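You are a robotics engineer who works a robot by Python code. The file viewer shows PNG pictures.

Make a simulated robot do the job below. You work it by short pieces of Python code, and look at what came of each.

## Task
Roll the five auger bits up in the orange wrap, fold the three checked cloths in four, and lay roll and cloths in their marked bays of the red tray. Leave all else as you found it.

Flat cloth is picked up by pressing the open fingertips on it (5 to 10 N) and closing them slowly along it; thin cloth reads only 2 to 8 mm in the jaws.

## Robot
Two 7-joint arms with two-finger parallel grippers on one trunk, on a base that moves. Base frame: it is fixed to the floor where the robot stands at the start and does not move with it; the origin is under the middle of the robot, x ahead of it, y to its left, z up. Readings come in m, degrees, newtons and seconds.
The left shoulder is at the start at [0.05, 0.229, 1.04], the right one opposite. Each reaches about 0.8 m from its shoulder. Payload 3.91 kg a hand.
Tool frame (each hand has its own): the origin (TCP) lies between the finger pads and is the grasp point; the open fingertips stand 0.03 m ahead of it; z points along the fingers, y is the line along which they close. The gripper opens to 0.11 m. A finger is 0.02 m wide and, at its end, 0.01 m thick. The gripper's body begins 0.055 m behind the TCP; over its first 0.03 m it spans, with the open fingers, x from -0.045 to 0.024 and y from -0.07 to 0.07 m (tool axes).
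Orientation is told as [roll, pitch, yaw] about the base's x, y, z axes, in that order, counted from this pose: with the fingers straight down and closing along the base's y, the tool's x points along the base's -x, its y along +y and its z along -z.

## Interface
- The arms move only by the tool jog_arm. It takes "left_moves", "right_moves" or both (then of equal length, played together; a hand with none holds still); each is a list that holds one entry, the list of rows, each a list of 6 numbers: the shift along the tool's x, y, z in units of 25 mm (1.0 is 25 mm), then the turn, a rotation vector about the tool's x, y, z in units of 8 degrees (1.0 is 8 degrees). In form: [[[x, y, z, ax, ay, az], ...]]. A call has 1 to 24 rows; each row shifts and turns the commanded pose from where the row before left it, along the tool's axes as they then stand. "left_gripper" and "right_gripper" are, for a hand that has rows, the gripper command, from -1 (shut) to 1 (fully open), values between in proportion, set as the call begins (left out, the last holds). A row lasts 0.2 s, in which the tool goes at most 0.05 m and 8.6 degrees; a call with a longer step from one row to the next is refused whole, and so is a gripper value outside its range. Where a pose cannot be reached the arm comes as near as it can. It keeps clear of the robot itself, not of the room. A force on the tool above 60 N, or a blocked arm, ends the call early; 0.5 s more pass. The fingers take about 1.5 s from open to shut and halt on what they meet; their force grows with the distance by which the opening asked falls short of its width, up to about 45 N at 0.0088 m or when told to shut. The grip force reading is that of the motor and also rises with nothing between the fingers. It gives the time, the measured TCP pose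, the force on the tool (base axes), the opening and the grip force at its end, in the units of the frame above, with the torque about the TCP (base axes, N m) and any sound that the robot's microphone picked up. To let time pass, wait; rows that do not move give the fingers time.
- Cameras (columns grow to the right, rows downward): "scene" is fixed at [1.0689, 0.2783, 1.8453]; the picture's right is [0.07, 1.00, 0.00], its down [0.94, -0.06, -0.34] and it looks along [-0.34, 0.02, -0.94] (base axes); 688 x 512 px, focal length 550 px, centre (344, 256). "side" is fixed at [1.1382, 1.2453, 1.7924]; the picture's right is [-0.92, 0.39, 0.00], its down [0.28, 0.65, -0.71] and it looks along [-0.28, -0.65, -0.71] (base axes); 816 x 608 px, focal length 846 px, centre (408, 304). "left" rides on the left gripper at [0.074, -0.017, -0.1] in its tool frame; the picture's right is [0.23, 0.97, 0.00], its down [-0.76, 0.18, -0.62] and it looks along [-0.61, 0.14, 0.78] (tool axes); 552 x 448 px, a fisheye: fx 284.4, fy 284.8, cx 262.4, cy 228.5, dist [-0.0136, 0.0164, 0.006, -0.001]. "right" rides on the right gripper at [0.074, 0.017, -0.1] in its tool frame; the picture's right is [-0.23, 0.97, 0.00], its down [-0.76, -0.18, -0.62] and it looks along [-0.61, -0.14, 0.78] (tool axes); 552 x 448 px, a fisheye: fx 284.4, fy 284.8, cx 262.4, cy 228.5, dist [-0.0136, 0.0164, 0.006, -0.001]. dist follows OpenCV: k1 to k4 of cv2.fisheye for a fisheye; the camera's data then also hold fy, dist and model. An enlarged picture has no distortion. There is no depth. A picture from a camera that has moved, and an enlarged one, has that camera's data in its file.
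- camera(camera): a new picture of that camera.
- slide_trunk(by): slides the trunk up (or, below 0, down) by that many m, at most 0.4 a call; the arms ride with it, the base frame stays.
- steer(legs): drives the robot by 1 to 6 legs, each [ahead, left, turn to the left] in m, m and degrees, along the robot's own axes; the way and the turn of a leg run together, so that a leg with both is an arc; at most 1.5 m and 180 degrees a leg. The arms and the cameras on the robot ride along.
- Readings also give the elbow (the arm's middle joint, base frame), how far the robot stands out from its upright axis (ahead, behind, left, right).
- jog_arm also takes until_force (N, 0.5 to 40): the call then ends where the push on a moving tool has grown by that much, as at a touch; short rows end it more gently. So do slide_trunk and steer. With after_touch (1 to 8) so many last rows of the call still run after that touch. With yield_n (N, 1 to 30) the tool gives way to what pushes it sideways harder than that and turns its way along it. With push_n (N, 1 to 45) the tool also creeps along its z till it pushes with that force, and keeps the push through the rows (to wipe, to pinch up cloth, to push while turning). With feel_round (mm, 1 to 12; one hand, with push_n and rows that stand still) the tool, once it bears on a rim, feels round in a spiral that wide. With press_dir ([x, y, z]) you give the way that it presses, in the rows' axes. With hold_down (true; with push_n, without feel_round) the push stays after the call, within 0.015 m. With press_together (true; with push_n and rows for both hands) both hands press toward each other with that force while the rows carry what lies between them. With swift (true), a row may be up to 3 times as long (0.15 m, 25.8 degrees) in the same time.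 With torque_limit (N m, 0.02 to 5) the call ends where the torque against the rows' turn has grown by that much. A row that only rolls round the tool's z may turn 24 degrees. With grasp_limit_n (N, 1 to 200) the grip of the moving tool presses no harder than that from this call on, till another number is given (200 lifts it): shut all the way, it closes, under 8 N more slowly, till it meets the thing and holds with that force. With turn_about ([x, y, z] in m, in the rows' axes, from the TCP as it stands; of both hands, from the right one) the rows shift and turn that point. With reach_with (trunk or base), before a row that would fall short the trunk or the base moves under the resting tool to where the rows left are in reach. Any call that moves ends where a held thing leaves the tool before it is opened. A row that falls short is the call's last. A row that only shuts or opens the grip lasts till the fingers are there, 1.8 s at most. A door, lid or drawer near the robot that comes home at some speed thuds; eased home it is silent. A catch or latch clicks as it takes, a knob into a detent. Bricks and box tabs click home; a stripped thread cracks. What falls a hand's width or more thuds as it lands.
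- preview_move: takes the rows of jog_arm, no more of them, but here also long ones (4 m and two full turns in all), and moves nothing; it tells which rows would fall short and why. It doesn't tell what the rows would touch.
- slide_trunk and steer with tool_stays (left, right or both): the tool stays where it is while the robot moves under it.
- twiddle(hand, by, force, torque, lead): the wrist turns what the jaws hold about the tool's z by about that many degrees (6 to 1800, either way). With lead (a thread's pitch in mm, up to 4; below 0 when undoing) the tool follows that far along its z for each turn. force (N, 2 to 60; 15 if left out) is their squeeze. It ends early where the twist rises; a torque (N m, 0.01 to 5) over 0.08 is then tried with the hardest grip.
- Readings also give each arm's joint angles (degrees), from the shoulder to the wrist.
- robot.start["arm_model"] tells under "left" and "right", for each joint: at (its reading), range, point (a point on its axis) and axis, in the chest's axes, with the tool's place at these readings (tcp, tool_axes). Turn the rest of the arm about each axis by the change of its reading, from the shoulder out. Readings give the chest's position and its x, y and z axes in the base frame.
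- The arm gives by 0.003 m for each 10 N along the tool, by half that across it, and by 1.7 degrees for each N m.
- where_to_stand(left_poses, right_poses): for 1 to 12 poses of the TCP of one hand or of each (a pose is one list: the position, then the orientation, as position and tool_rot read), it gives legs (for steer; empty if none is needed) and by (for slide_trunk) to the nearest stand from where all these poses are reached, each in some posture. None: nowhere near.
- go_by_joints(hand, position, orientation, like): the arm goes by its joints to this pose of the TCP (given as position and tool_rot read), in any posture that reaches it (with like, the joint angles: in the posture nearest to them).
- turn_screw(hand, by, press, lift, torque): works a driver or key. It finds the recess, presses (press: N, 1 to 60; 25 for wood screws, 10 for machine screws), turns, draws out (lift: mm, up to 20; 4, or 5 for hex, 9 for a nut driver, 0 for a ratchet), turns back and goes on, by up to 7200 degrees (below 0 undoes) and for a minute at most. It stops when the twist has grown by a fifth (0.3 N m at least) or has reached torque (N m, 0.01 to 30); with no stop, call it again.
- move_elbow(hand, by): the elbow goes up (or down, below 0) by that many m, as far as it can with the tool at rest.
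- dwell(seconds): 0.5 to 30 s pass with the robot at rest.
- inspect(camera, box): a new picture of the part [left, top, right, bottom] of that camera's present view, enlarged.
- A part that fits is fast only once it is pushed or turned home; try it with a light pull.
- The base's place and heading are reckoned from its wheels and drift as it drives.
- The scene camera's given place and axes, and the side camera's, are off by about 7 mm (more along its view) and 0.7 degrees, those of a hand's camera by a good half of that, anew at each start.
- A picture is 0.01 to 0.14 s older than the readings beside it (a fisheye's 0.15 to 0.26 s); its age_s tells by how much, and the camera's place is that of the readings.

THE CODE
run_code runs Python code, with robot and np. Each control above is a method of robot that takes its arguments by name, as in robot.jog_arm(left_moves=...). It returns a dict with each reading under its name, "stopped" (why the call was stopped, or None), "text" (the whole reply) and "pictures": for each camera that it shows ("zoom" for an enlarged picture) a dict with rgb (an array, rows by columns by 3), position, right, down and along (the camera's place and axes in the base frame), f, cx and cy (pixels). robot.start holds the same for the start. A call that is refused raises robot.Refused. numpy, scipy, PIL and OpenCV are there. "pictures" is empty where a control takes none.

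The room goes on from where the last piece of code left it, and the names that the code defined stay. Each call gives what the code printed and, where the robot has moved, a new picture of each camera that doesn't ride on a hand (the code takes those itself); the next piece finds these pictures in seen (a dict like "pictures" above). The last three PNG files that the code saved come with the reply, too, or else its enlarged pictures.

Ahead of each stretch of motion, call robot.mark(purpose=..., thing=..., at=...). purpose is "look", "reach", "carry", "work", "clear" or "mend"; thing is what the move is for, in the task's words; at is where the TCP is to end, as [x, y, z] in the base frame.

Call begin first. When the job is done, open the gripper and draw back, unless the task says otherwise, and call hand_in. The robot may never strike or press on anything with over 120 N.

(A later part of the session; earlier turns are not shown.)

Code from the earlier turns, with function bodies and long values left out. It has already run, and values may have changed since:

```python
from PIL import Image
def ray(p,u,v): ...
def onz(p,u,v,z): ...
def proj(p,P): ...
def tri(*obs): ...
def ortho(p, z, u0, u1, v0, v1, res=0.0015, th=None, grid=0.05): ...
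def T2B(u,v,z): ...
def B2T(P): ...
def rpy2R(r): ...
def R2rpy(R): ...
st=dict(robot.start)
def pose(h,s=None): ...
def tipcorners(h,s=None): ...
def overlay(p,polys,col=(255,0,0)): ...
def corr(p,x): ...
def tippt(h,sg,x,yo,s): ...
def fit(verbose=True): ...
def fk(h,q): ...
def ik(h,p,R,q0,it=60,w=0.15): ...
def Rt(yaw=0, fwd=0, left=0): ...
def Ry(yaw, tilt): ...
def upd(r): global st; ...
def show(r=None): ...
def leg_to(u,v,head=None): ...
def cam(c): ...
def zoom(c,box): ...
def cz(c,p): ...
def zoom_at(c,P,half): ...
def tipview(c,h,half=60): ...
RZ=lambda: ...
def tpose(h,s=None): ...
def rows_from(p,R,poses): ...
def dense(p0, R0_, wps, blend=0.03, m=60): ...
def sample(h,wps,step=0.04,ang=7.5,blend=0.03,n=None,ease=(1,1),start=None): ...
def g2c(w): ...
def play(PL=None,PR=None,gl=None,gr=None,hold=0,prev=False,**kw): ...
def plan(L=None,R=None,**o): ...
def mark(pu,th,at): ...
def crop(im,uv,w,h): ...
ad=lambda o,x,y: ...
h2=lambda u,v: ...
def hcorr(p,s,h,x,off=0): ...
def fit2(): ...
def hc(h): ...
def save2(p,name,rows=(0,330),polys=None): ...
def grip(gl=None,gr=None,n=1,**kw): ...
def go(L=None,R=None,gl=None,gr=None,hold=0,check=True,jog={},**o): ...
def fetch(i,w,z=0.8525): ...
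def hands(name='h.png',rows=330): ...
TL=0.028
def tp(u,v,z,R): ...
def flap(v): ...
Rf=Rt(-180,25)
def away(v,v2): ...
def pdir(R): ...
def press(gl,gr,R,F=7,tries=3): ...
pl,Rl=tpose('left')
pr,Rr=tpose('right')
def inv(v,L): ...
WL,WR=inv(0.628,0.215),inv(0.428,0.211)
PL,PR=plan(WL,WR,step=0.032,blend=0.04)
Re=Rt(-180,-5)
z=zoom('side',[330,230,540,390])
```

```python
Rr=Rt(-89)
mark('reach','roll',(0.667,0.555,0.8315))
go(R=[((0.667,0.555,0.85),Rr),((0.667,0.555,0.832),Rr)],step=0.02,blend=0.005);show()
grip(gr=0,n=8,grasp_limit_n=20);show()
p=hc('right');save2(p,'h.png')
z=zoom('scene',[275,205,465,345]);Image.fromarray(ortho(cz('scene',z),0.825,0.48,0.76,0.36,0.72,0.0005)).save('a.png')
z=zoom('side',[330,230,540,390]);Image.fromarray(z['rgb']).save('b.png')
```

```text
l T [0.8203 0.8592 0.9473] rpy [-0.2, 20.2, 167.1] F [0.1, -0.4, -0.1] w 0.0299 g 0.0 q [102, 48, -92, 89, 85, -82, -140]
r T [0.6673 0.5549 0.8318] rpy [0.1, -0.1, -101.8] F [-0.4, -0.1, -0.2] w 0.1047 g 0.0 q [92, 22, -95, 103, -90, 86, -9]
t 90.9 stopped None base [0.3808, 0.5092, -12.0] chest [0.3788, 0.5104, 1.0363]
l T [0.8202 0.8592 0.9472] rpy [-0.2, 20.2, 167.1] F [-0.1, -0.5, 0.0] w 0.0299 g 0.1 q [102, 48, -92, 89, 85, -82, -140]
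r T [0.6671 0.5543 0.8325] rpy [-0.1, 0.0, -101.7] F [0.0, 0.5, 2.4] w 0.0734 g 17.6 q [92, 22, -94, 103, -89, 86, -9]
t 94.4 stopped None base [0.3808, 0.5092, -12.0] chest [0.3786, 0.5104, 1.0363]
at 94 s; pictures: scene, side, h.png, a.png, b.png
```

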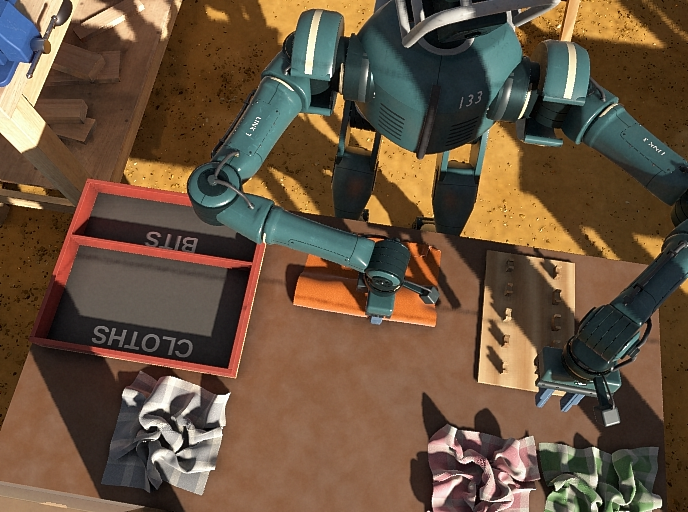

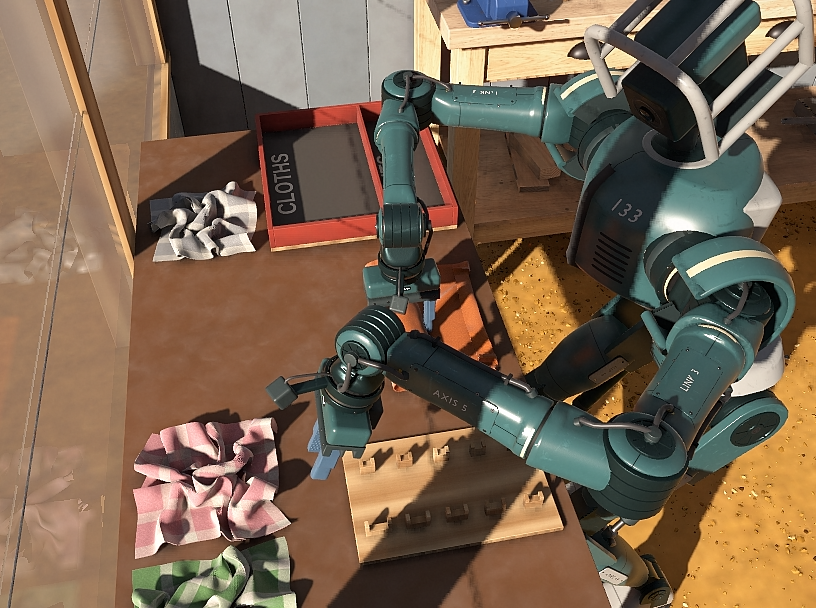

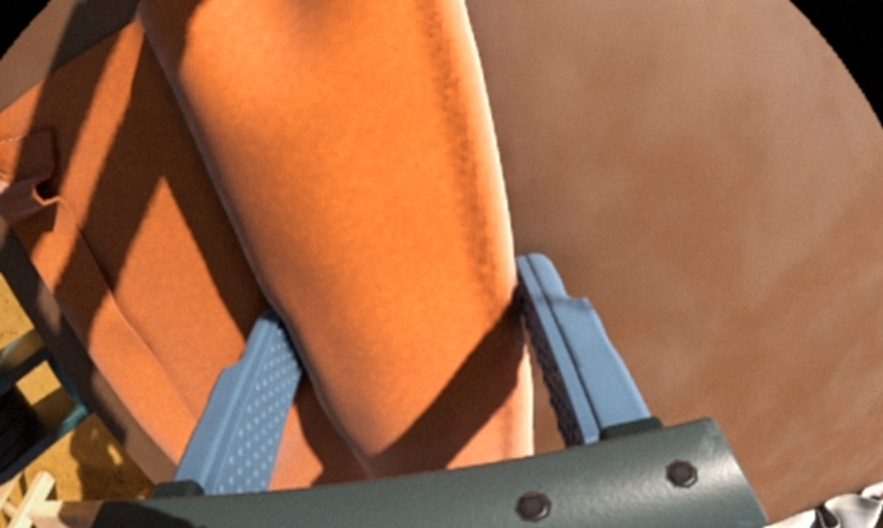

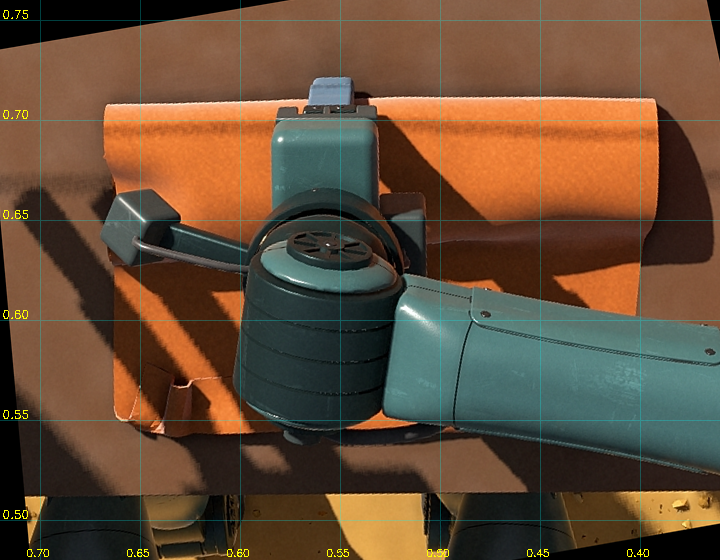

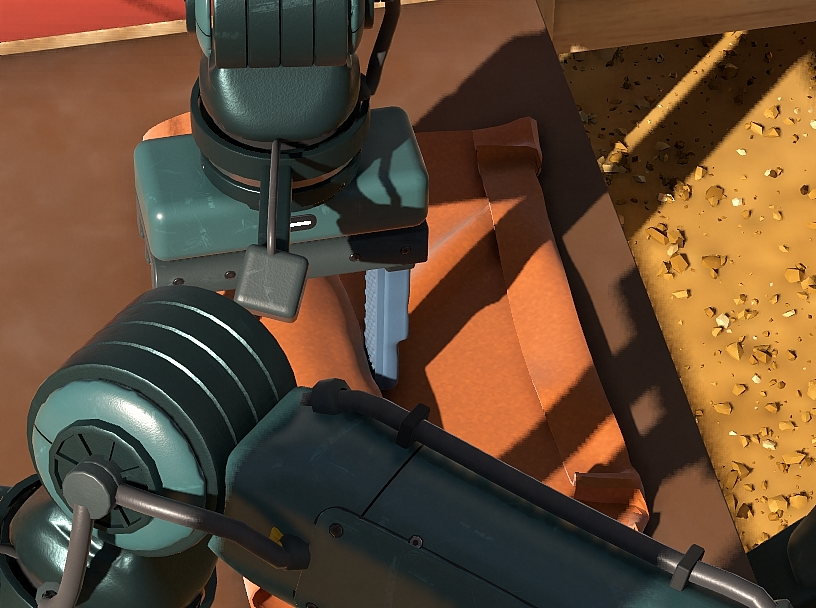

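```python
mark('work','roll',(0.667,0.555,0.832))
grip(gr=0,n=4,grasp_limit_n=200);show()
p=hc('right');save2(p,'h.png')
```

```text
l T [0.8199 0.8592 0.9473] rpy [-0.2, 20.3, 167.1] F [0.1, -0.4, -0.1] w 0.0299 g 0.1 q [102, 48, -92, 89, 85, -82, -140]
r T [0.6674 0.5543 0.8347] rpy [-0.2, 0.2, -101.6] F [-0.9, -0.5, 7.9] w 0.0699 g 45.1 q [92, 22, -94, 103, -89, 86, -9]
t 95.6 stopped None base [0.3808, 0.5092, -12.0] chest [0.3783, 0.5105, 1.0363]
at 96 s; pictures: scene, side, h.png
```

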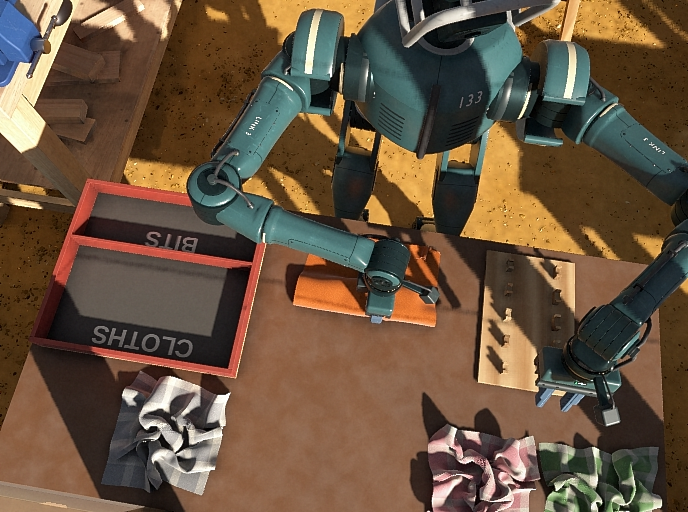

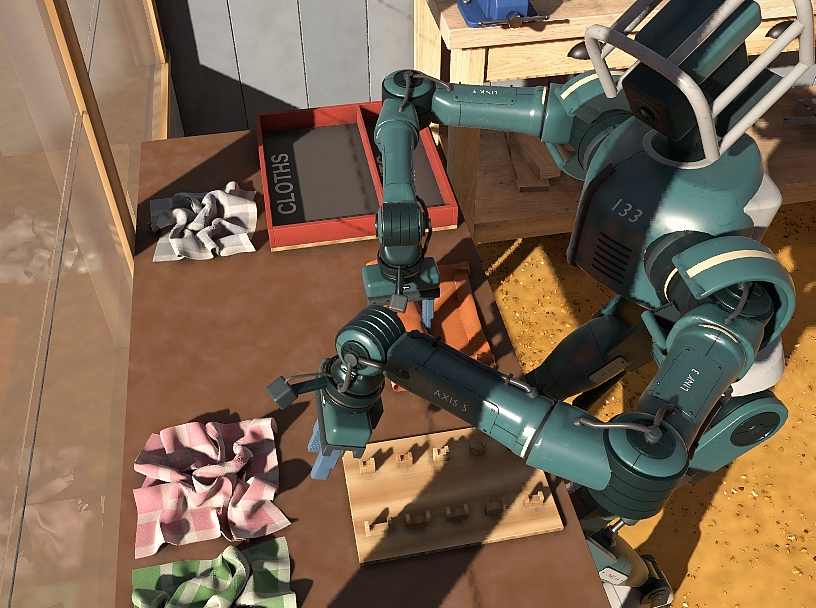

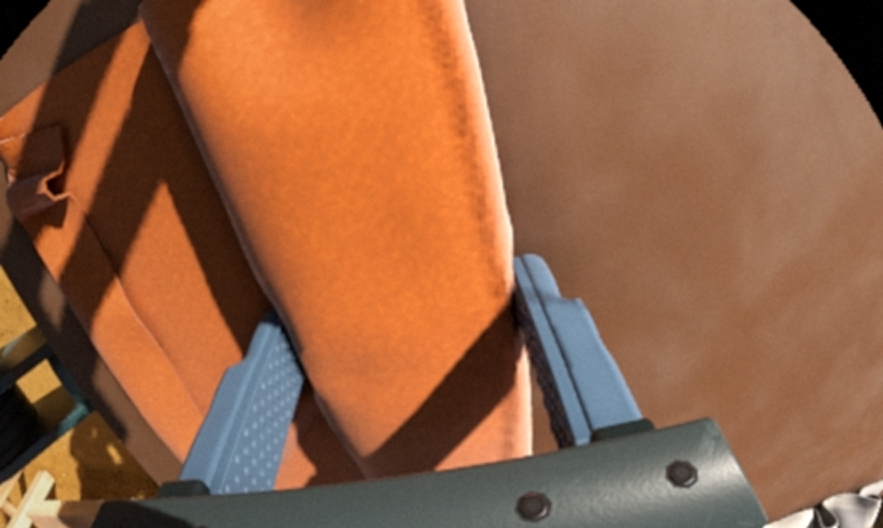

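```python
mark('carry','roll',(0.667,0.555,0.868))
go(R=[((0.667,0.555,0.868),Rr)],n=10,ease=(1,0),hold=2);show()
p=hc('right');save2(p,'h.png')
z=zoom('side',[330,230,540,390]);Image.fromarray(z['rgb']).save('b.png')
print(st['right_ft_torque'])
```

```text
l T [0.8205 0.8591 0.947 ] rpy [-0.2, 20.2, 167.1] F [0.2, -0.4, -0.2] w 0.0299 g 0.1 q [102, 48, -92, 89, 85, -82, -140]
r T [0.6677 0.5552 0.8647] rpy [0.0, 0.1, -101.7] F [-0.2, -0.1, -5.3] w 0.0326 g 44.6 q [94, 22, -92, 103, -86, 89, -9]
t 98.1 stopped None base [0.3808, 0.5092, -12.0] chest [0.379, 0.5103, 1.0363]
[0.03, -0.04, 0.01]
at 98 s; pictures: scene, side, h.png, b.png
```

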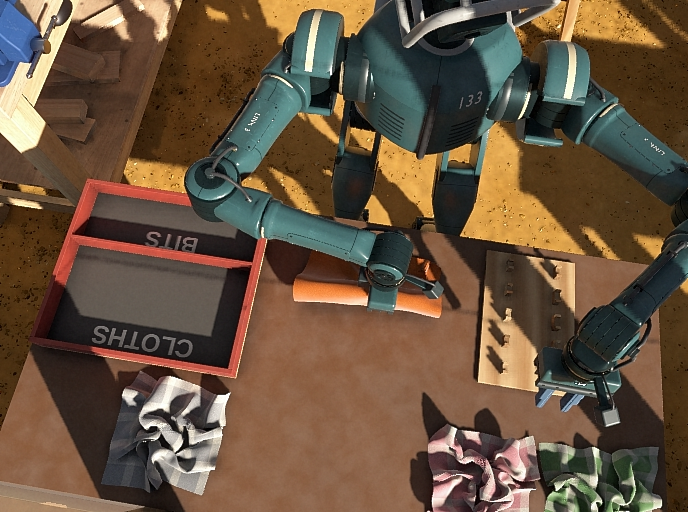

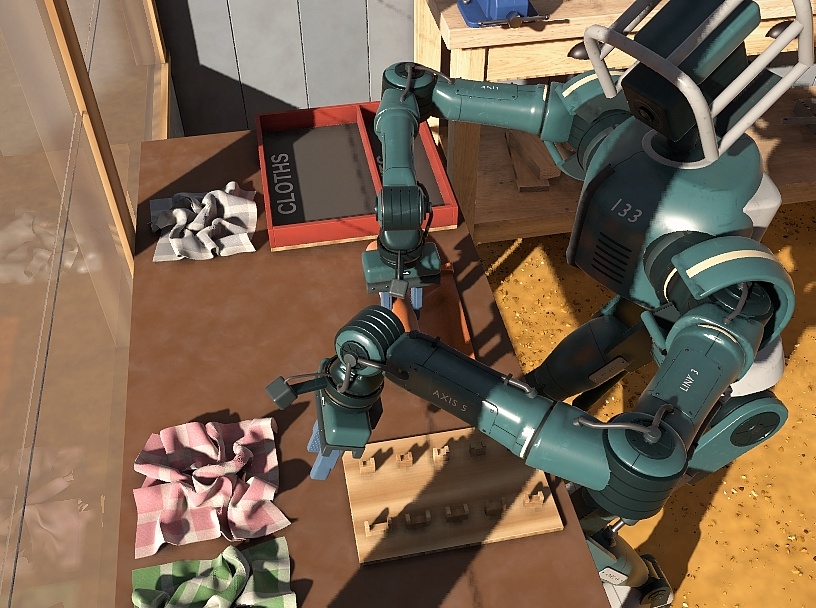

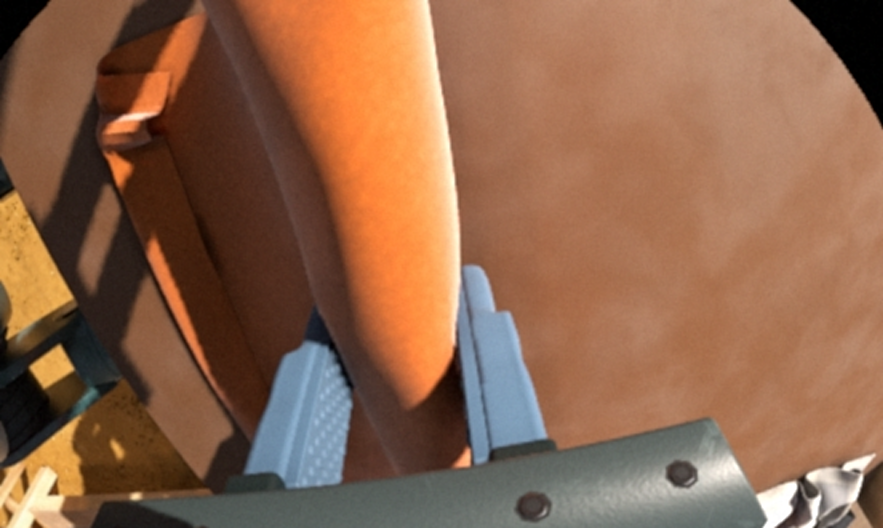

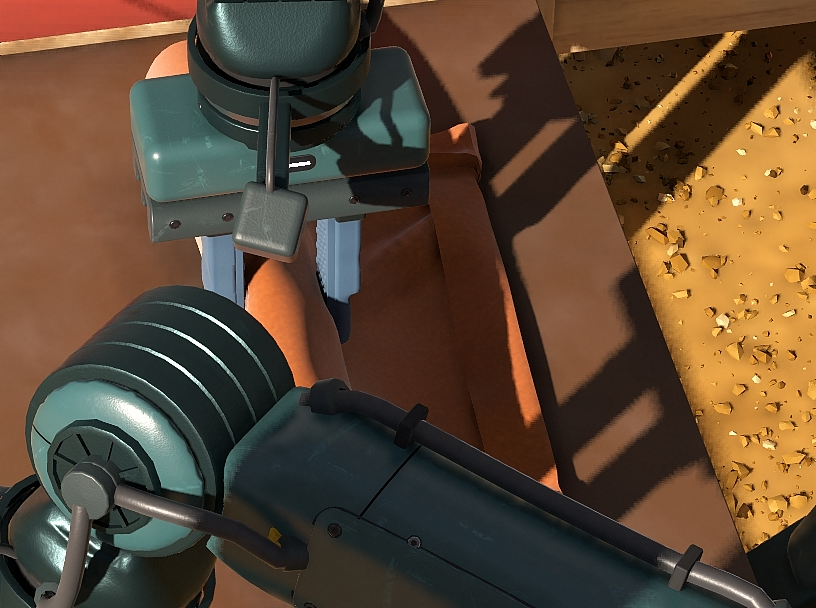

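```python
Rb0=Rt(-89.5)
mark('carry','roll',(0.70,0.1485,0.975))
go(R=[((0.675,0.555,0.985),Rb0),((0.70,0.1485,0.985),Rt(-89.5,-8))],step=0.028,blend=0.06,hold=2);show()
p=hc('right');save2(p,'h.png')
z=zoom('side',[290,80,480,250]);Image.fromarray(z['rgb']).save('b.png')
z=zoom('scene',[30,170,290,360]);Image.fromarray(z['rgb']).save('a.png')
```

```text
l T [0.8206 0.8589 0.9471] rpy [-0.2, 20.2, 167.1] F [-0.2, -0.2, 0.0] w 0.0299 g 0.2 q [102, 48, -92, 89, 85, -82, -140]
r T [0.6963 0.1486 0.9873] rpy [-7.5, -0.1, -102.6] F [-0.5, -0.2, -5.4] w 0.0326 g 45.0 q [110, 68, -92, 84, -81, 114, -71]
t 102.8 stopped None base [0.3808, 0.5092, -12.0] chest [0.3789, 0.51, 1.037]
at 103 s; pictures: scene, side, h.png, b.png, a.png
```

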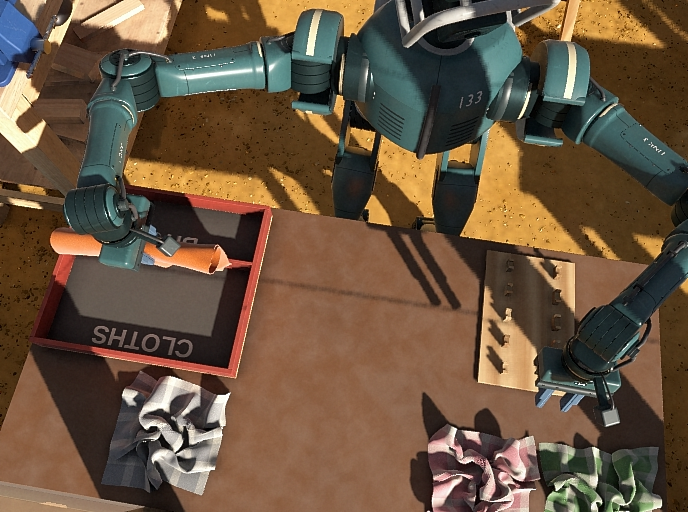

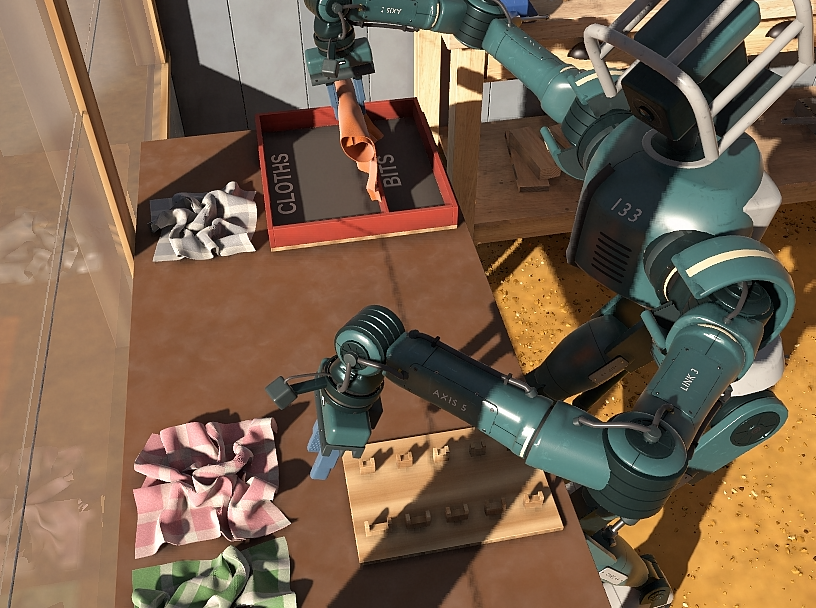

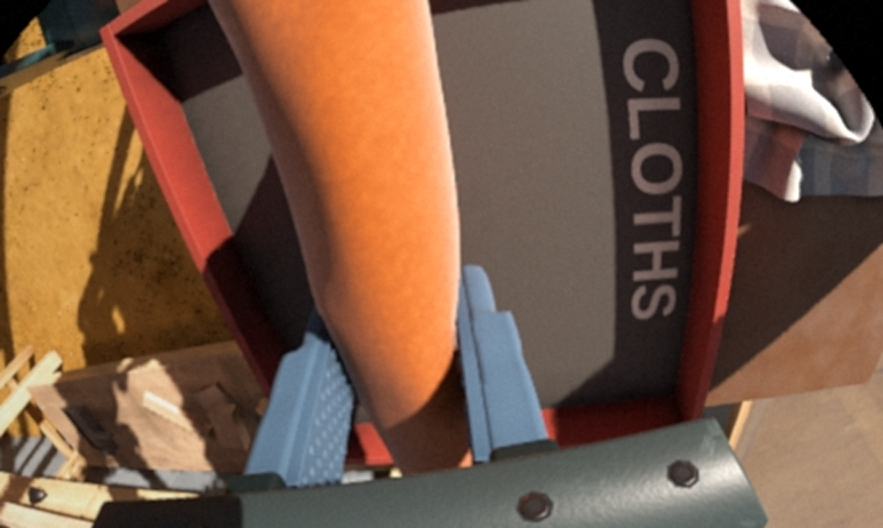

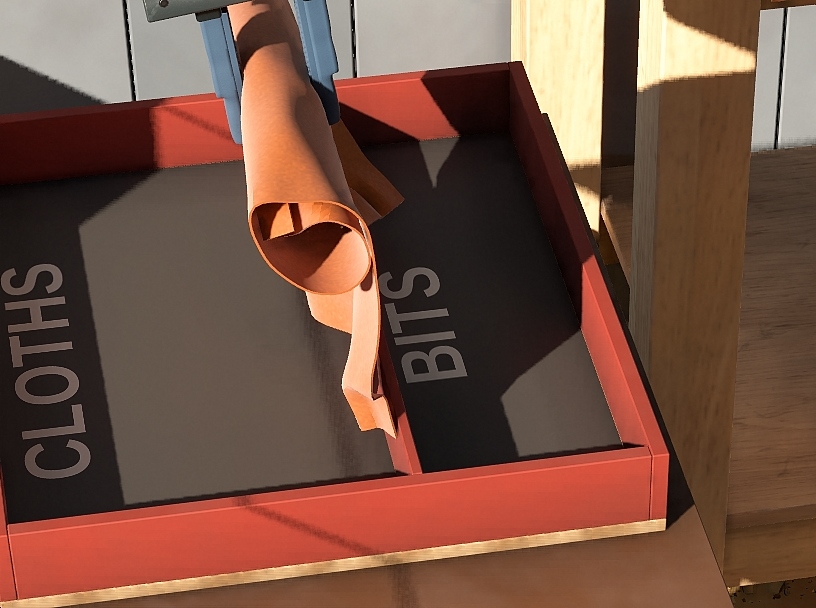

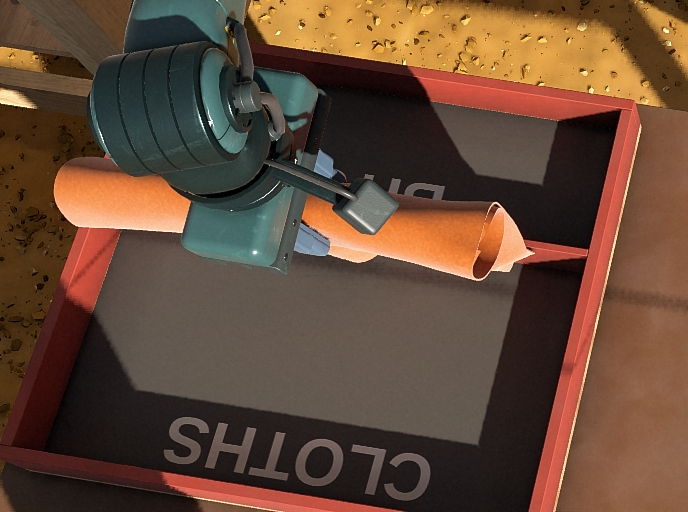

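```python
zs=zoom('side',[290,80,480,250]);zc_=zoom('scene',[30,170,290,360])
for n,ua,ub in[('end centre',(488,240),(310,248)),('tail corner',(535,253),(395,437))]:
    X,e=tri((cz('scene',zc_),*ua),(cz('side',zs),*ub));print(n,B2T(X),e)
V=0.1485
W=[tp(0.685,V,0.905,Rt(-89.5,-10)),tp(0.615,V,0.893,Rt(-89.5,-18)),tp(0.585,V,0.865,Rt(-89.5,-28)),tp(0.574,V,0.846,Rt(-89.5,-35))]
PL,PR=plan(R=W,step=0.014,blend=0.02);print(len(PR),play(PL,PR,prev=True)['text'])
```

```text
end centre [0.6926 0.2607 0.9644] 0.002427402789033494
tail corner [0.6563 0.2622 0.8459] 0.00047015611814096885
15 every row is in reach
at 103 s; pictures: scene, side, 191_zoom.png, 192_zoom.png
```

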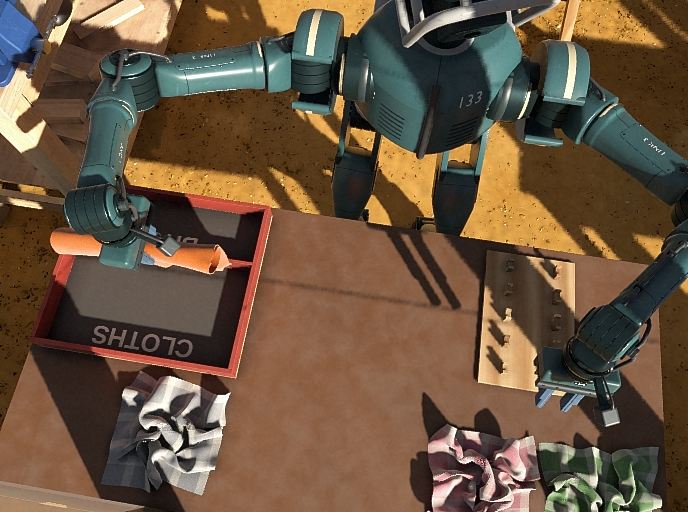

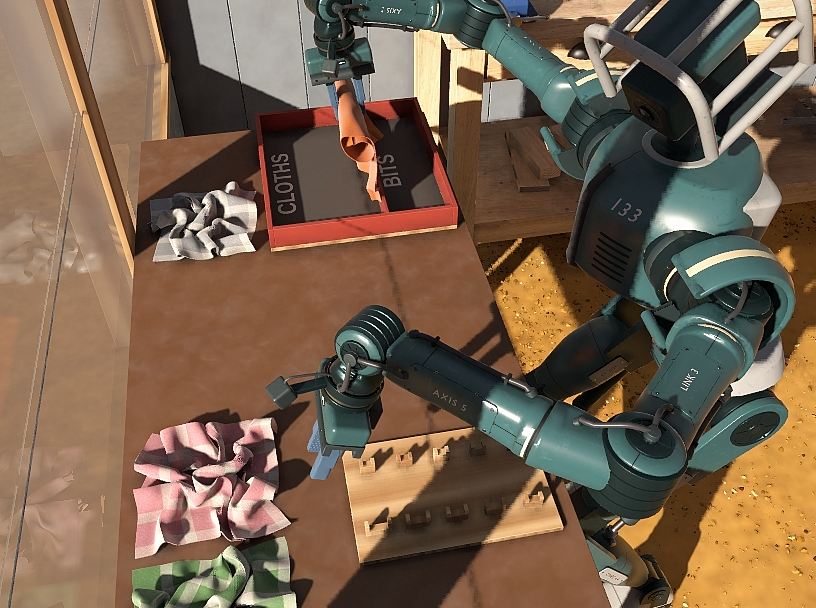

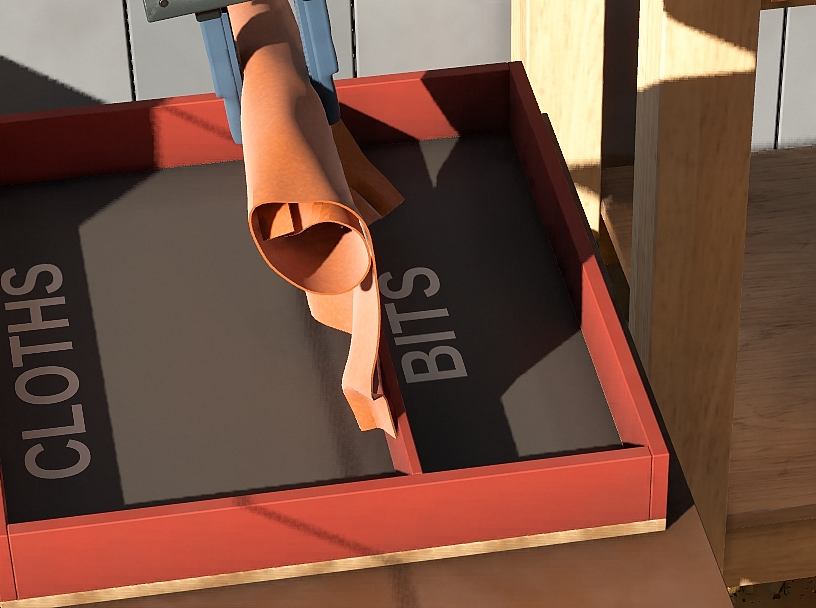

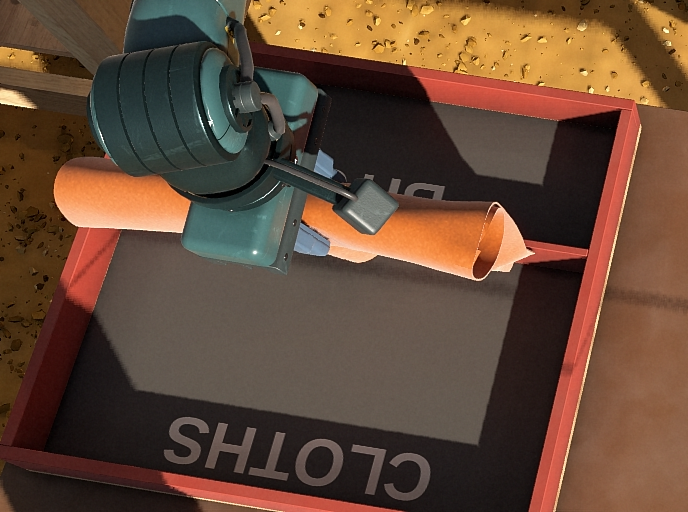

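```python
W=[tp(0.745,V,0.955,Rt(-89.5,0)),tp(0.73,V,0.898,Rt(-89.5,-5)),tp(0.615,V,0.893,Rt(-89.5,-18)),tp(0.585,V,0.867,Rt(-89.5,-28)),tp(0.572,V,0.848,Rt(-89.5,-35))]
mark('carry','roll',tp(0.572,V,0.838,Rt(-89.5,-35))[0])
go(R=W,step=0.018,blend=0.025);show()
r=go(R=[tp(0.571,V,0.829,Rt(-89.5,-35))],n=6,ease=(0,0),jog=dict(until_force=4));show()
p=hc('right');save2(p,'h.png')
z=zoom('side',[320,90,480,240]);Image.fromarray(z['rgb']).save('b.png')
z=zoom('scene',[60,170,290,330]);Image.fromarray(z['rgb']).save('a.png')
```

```text
l T [0.8204 0.8589 0.9471] rpy [-0.2, 20.2, 167.0] F [0.1, -0.6, -0.1] w 0.0299 g 0.1 q [102, 48, -92, 89, 85, -82, -140]
r T [0.5878 0.1487 0.8714] rpy [-35.3, 0.3, -102.5] F [-0.3, -1.2, -5.5] w 0.0326 g 44.2 q [112, 74, -118, 96, -72, 115, -68]
t 106.6 stopped None base [0.3808, 0.5092, -12.0] chest [0.3788, 0.5101, 1.0371]
l T [0.8205 0.8589 0.9471] rpy [-0.2, 20.2, 167.1] F [0.1, -0.6, -0.1] w 0.0299 g 0.1 q [102, 48, -92, 89, 85, -82, -140]
r T [0.5878 0.1479 0.852 ] rpy [-35.3, 0.4, -102.5] F [-0.1, -1.3, -4.0] w 0.0326 g 45.4 q [109, 74, -119, 96, -73, 112, -68]
t 108.2 stopped None base [0.3808, 0.5092, -12.0] chest [0.3788, 0.5101, 1.0371]
at 108 s; pictures: scene, side, h.png, b.png, a.png
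```

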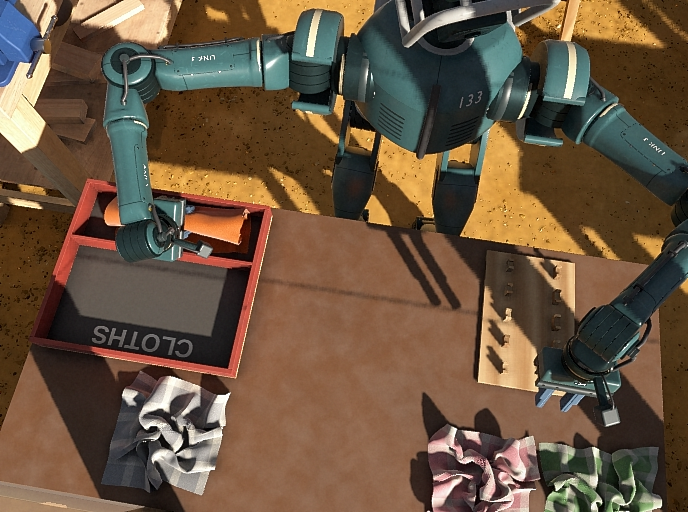

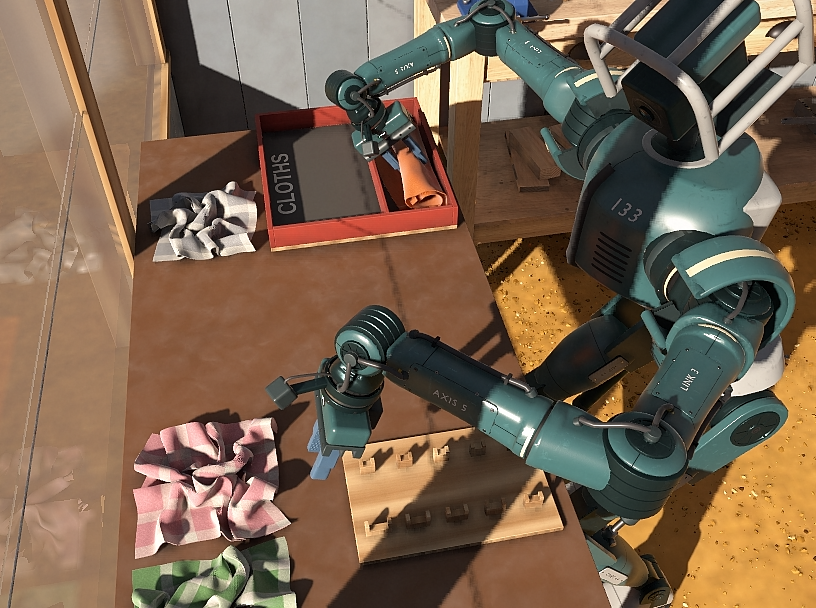

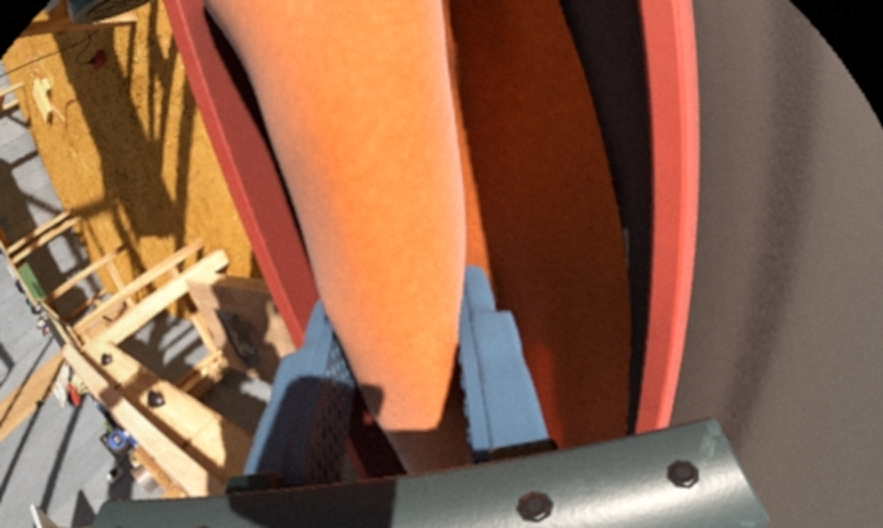

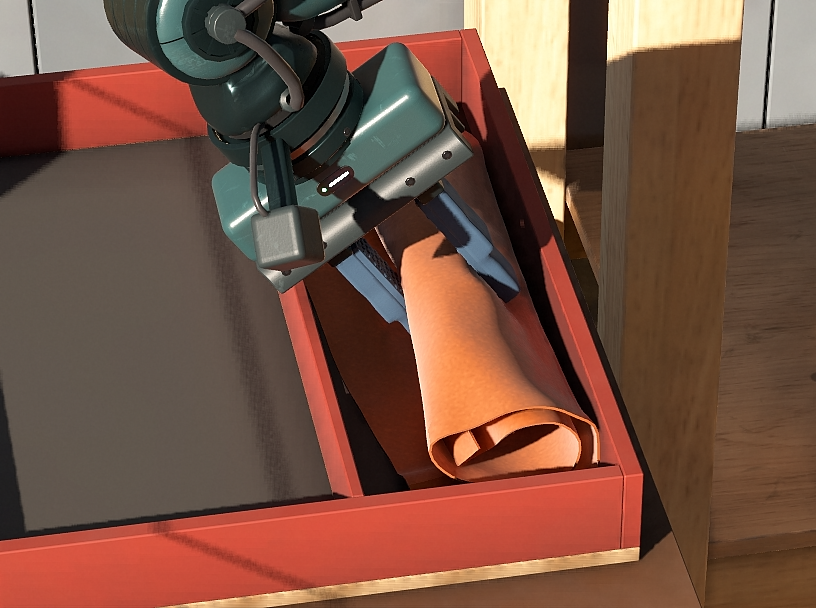

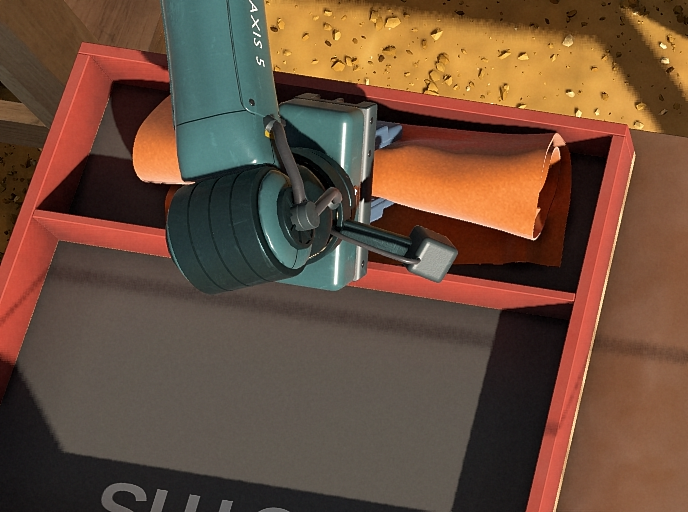

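```python
mark('clear','roll',(0.65,0.20,0.96))
go(R=[tp(0.574,V,0.8345,Rt(-89.5,-35))],gr=0.053,n=2,hold=1,ease=(0,0));show()
go(R=[tp(0.591,V,0.850,Rt(-89.5,-25)),tp(0.608,V,0.880,Rt(-89.5,-15)),tp(0.63,V+0.02,0.92,Rt(-95,-5)),tp(0.72,0.40,0.93,Rt(-135,10))],step=0.022,blend=[0.01,0.015,0.03]);show()
z=zoom('side',[340,90,480,240]);Image.fromarray(z['rgb']).save('b.png')
z=zoom('scene',[60,170,290,300]);Image.fromarray(ortho(cz('scene',z),0.835,0.50,0.69,-0.09,0.33,0.00045)).save('a.png')
```

```text
l T [0.8204 0.859  0.947 ] rpy [-0.2, 20.2, 167.1] F [0.0, -0.7, -0.1] w 0.0299 g 0.0 q [102, 48, -92, 89, 85, -82, -140]
r T [0.5896 0.1492 0.8575] rpy [-34.5, 0.2, -102.1] F [-0.1, -0.8, -1.2] w 0.0527 g 0.2 q [110, 74, -118, 96, -73, 113, -68]
t 109.2 stopped None base [0.3808, 0.5092, -12.0] chest [0.3788, 0.5103, 1.0371]
l T [0.8204 0.8591 0.9472] rpy [-0.2, 20.2, 167.0] F [0.1, -0.6, -0.1] w 0.0299 g 0.1 q [102, 48, -92, 89, 85, -82, -140]
r T [0.7159 0.4006 0.9563] rpy [7.1, 6.6, -147.3] F [-0.2, -0.3, -0.5] w 0.0525 g 0.0 q [118, 46, -106, 108, -78, 84, 16]
t 113.3 stopped None base [0.3808, 0.5092, -12.0] chest [0.3788, 0.5104, 1.0366]
at 113 s; pictures: scene, side, b.png, a.png
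```

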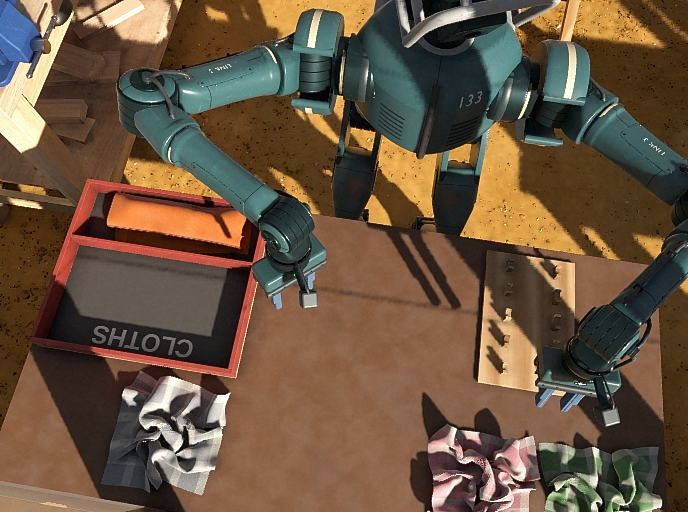

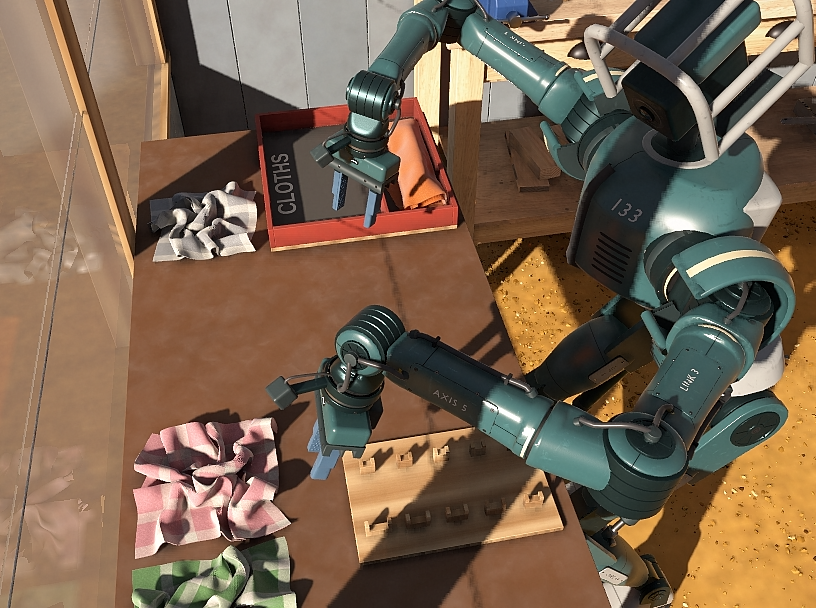

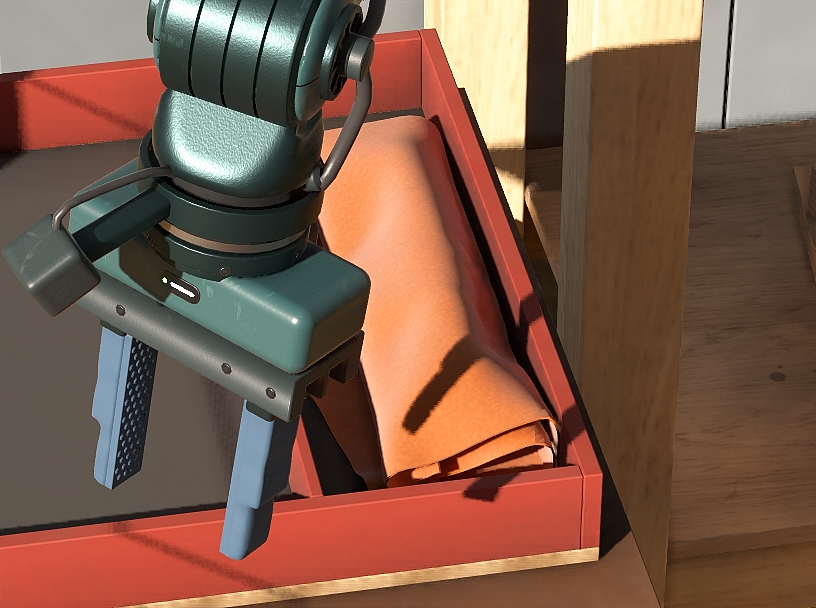

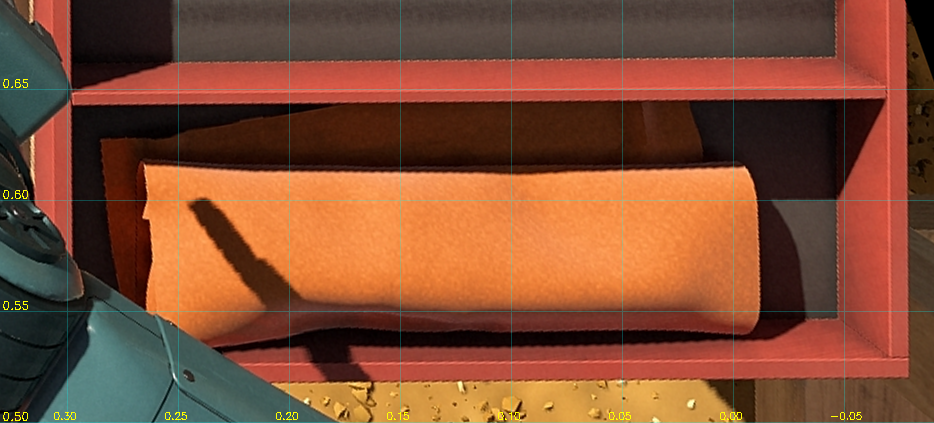

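```python
show()
z=zoom('side',[385,150,465,220]);Image.fromarray(z['rgb']).save('b.png')
z=zoom('scene',[90,180,270,270]);Image.fromarray(z['rgb']).save('a.png')
```

```text
l T [0.8204 0.8591 0.9472] rpy [-0.2, 20.2, 167.0] F [0.1, -0.6, -0.1] w 0.0299 g 0.1 q [102, 48, -92, 89, 85, -82, -140]
r T [0.7159 0.4006 0.9563] rpy [7.1, 6.6, -147.3] F [-0.2, -0.3, -0.5] w 0.0525 g 0.0 q [118, 46, -106, 108, -78, 84, 16]
t 113.3 stopped None base [0.3808, 0.5092, -12.0] chest [0.3788, 0.5104, 1.0366]
at 113 s; pictures: b.png, a.png
```

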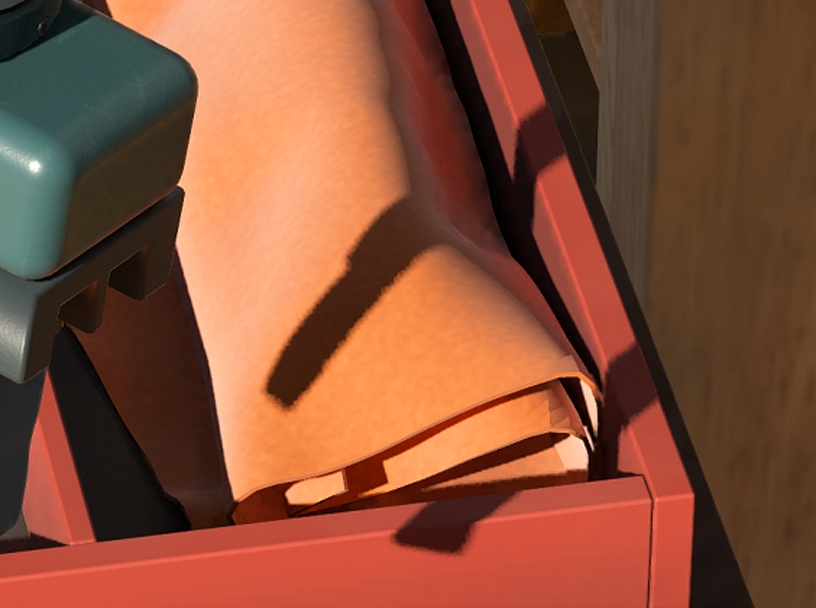

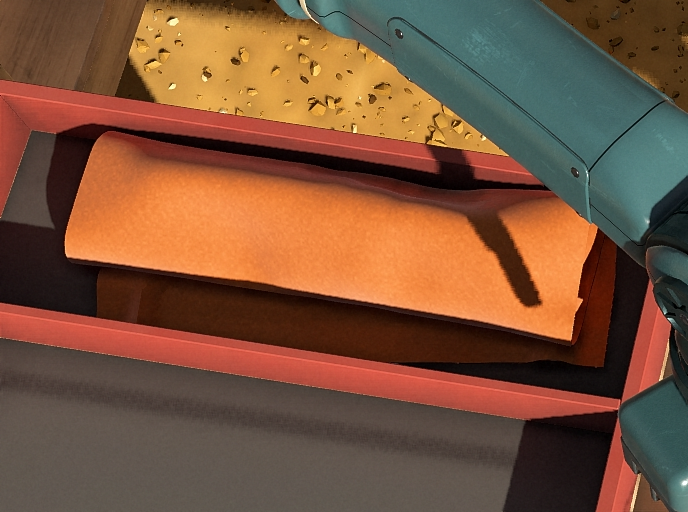

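```python
zs=zoom('side',[385,150,465,220]);zc_=zoom('scene',[90,180,270,270])
X,e=tri((cz('scene',zc_),470,215),(cz('side',zs),432,245));print(B2T(X),e)
Rs=Rt(-179.5,10)
mark('reach','roll',tp(0.558,0.14,0.85,Rs)[0])
go(R=[tp(0.60,0.20,0.91,Rt(-170,10)),tp(0.558,0.14,0.89,Rs),tp(0.558,0.14,0.862,Rs)],gr=0.06,step=0.032,blend=0.025)
r=go(R=[tp(0.558,0.14,0.835,Rs)],n=7,ease=(0,0),jog=dict(until_force=2.5));show()
p=hc('right');save2(p,'h.png')
z=zoom('side',[340,90,480,240]);Image.fromarray(z['rgb']).save('b.png')
```

```text
[0.5576 0.1978 0.84  ] 0.0005164664371367009
l T [0.8202 0.8592 0.9471] rpy [-0.2, 20.2, 167.1] F [0.1, -0.5, 0.0] w 0.0299 g 0.1 q [102, 48, -92, 89, 85, -82, -140]
r T [0.5527 0.1398 0.8786] rpy [-0.2, 10.2, 167.6] F [-0.6, -0.1, 1.0] w 0.0597 g 0.1 q [125, 111, -111, 129, -95, 97, 20]
t 117.6 stopped stopped in row 5 (right hand): the force on the tool changed by as much as was asked; the commanded pose now lies on the row's line, as far along as the tool got base [0.3808, 0.5092, -12.0] chest [0.3788, 0.5106, 1.0382]
at 118 s; pictures: scene, side, h.png, b.png
```

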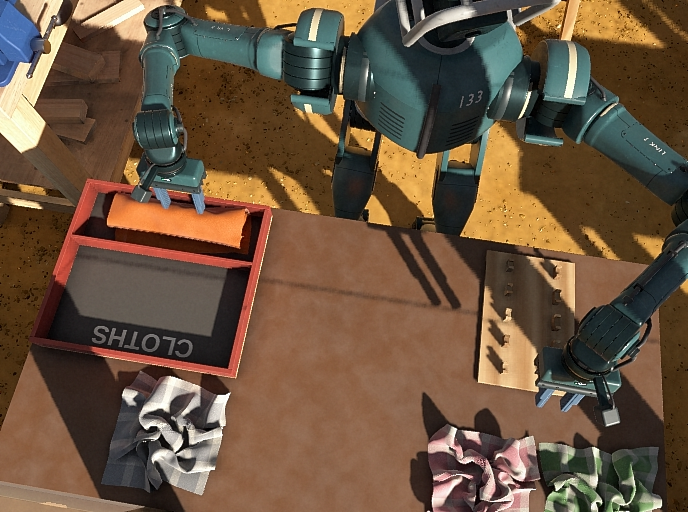

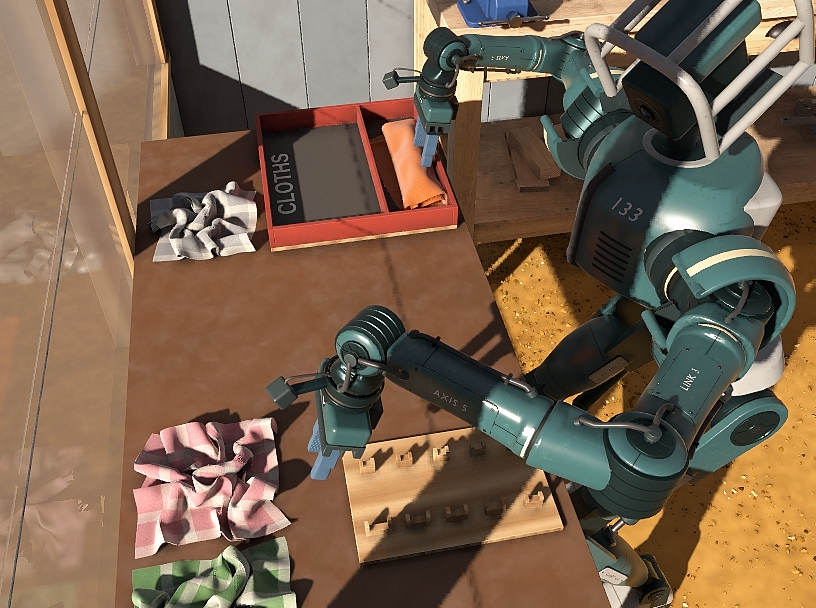

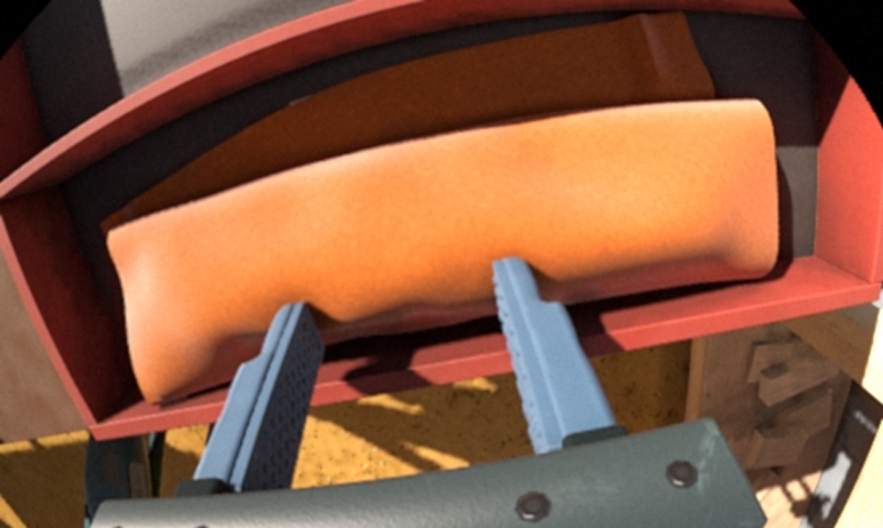

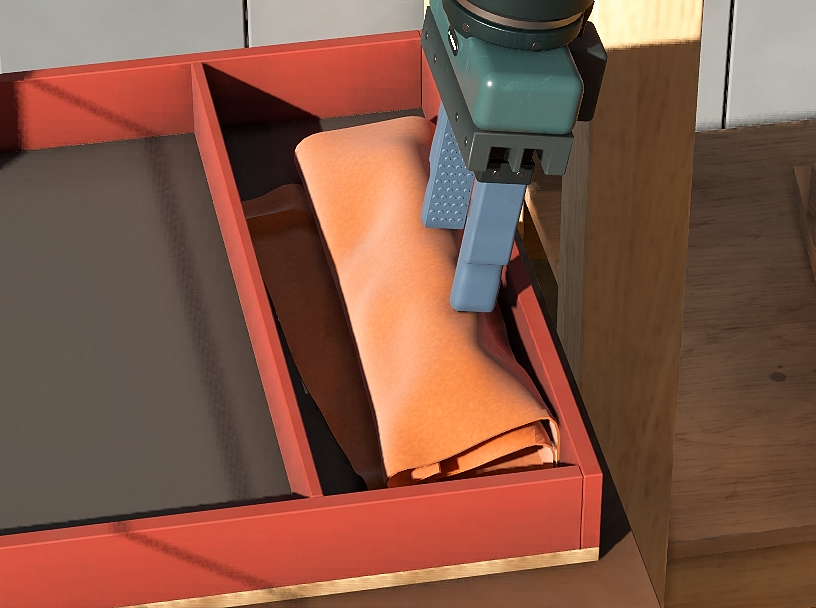

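```python
p0,R_=tpose('right');t0=p0+TL*R_[:,2]
mark('work','roll',tp(t0[0]+0.062,0.14,t0[2]-0.007,Rt(-179.5,0))[0])
go(R=[tp(t0[0]+0.03,0.14,t0[2]-0.002,Rt(-179.5,5)),tp(t0[0]+0.062,0.14,t0[2]-0.007,Rt(-179.5,0))],n=12,jog=dict(push_n=3));show()
p=hc('right');save2(p,'h.png')
z=zoom('side',[340,90,480,240]);Image.fromarray(z['rgb']).save('b.png')
```

```text
l T [0.8203 0.8591 0.9472] rpy [-0.2, 20.2, 167.1] F [0.0, -0.6, -0.1] w 0.0299 g 0.0 q [102, 48, -92, 89, 85, -82, -140]
r T [0.6207 0.1403 0.862 ] rpy [0.2, -0.1, 167.5] F [-0.1, -0.1, -0.5] w 0.0597 g 0.0 q [119, 90, -117, 111, -89, 92, 22]
t 120.5 stopped None base [0.3808, 0.5092, -12.0] chest [0.3787, 0.5106, 1.0382]
at 120 s; pictures: scene, side, h.png, b.png
```

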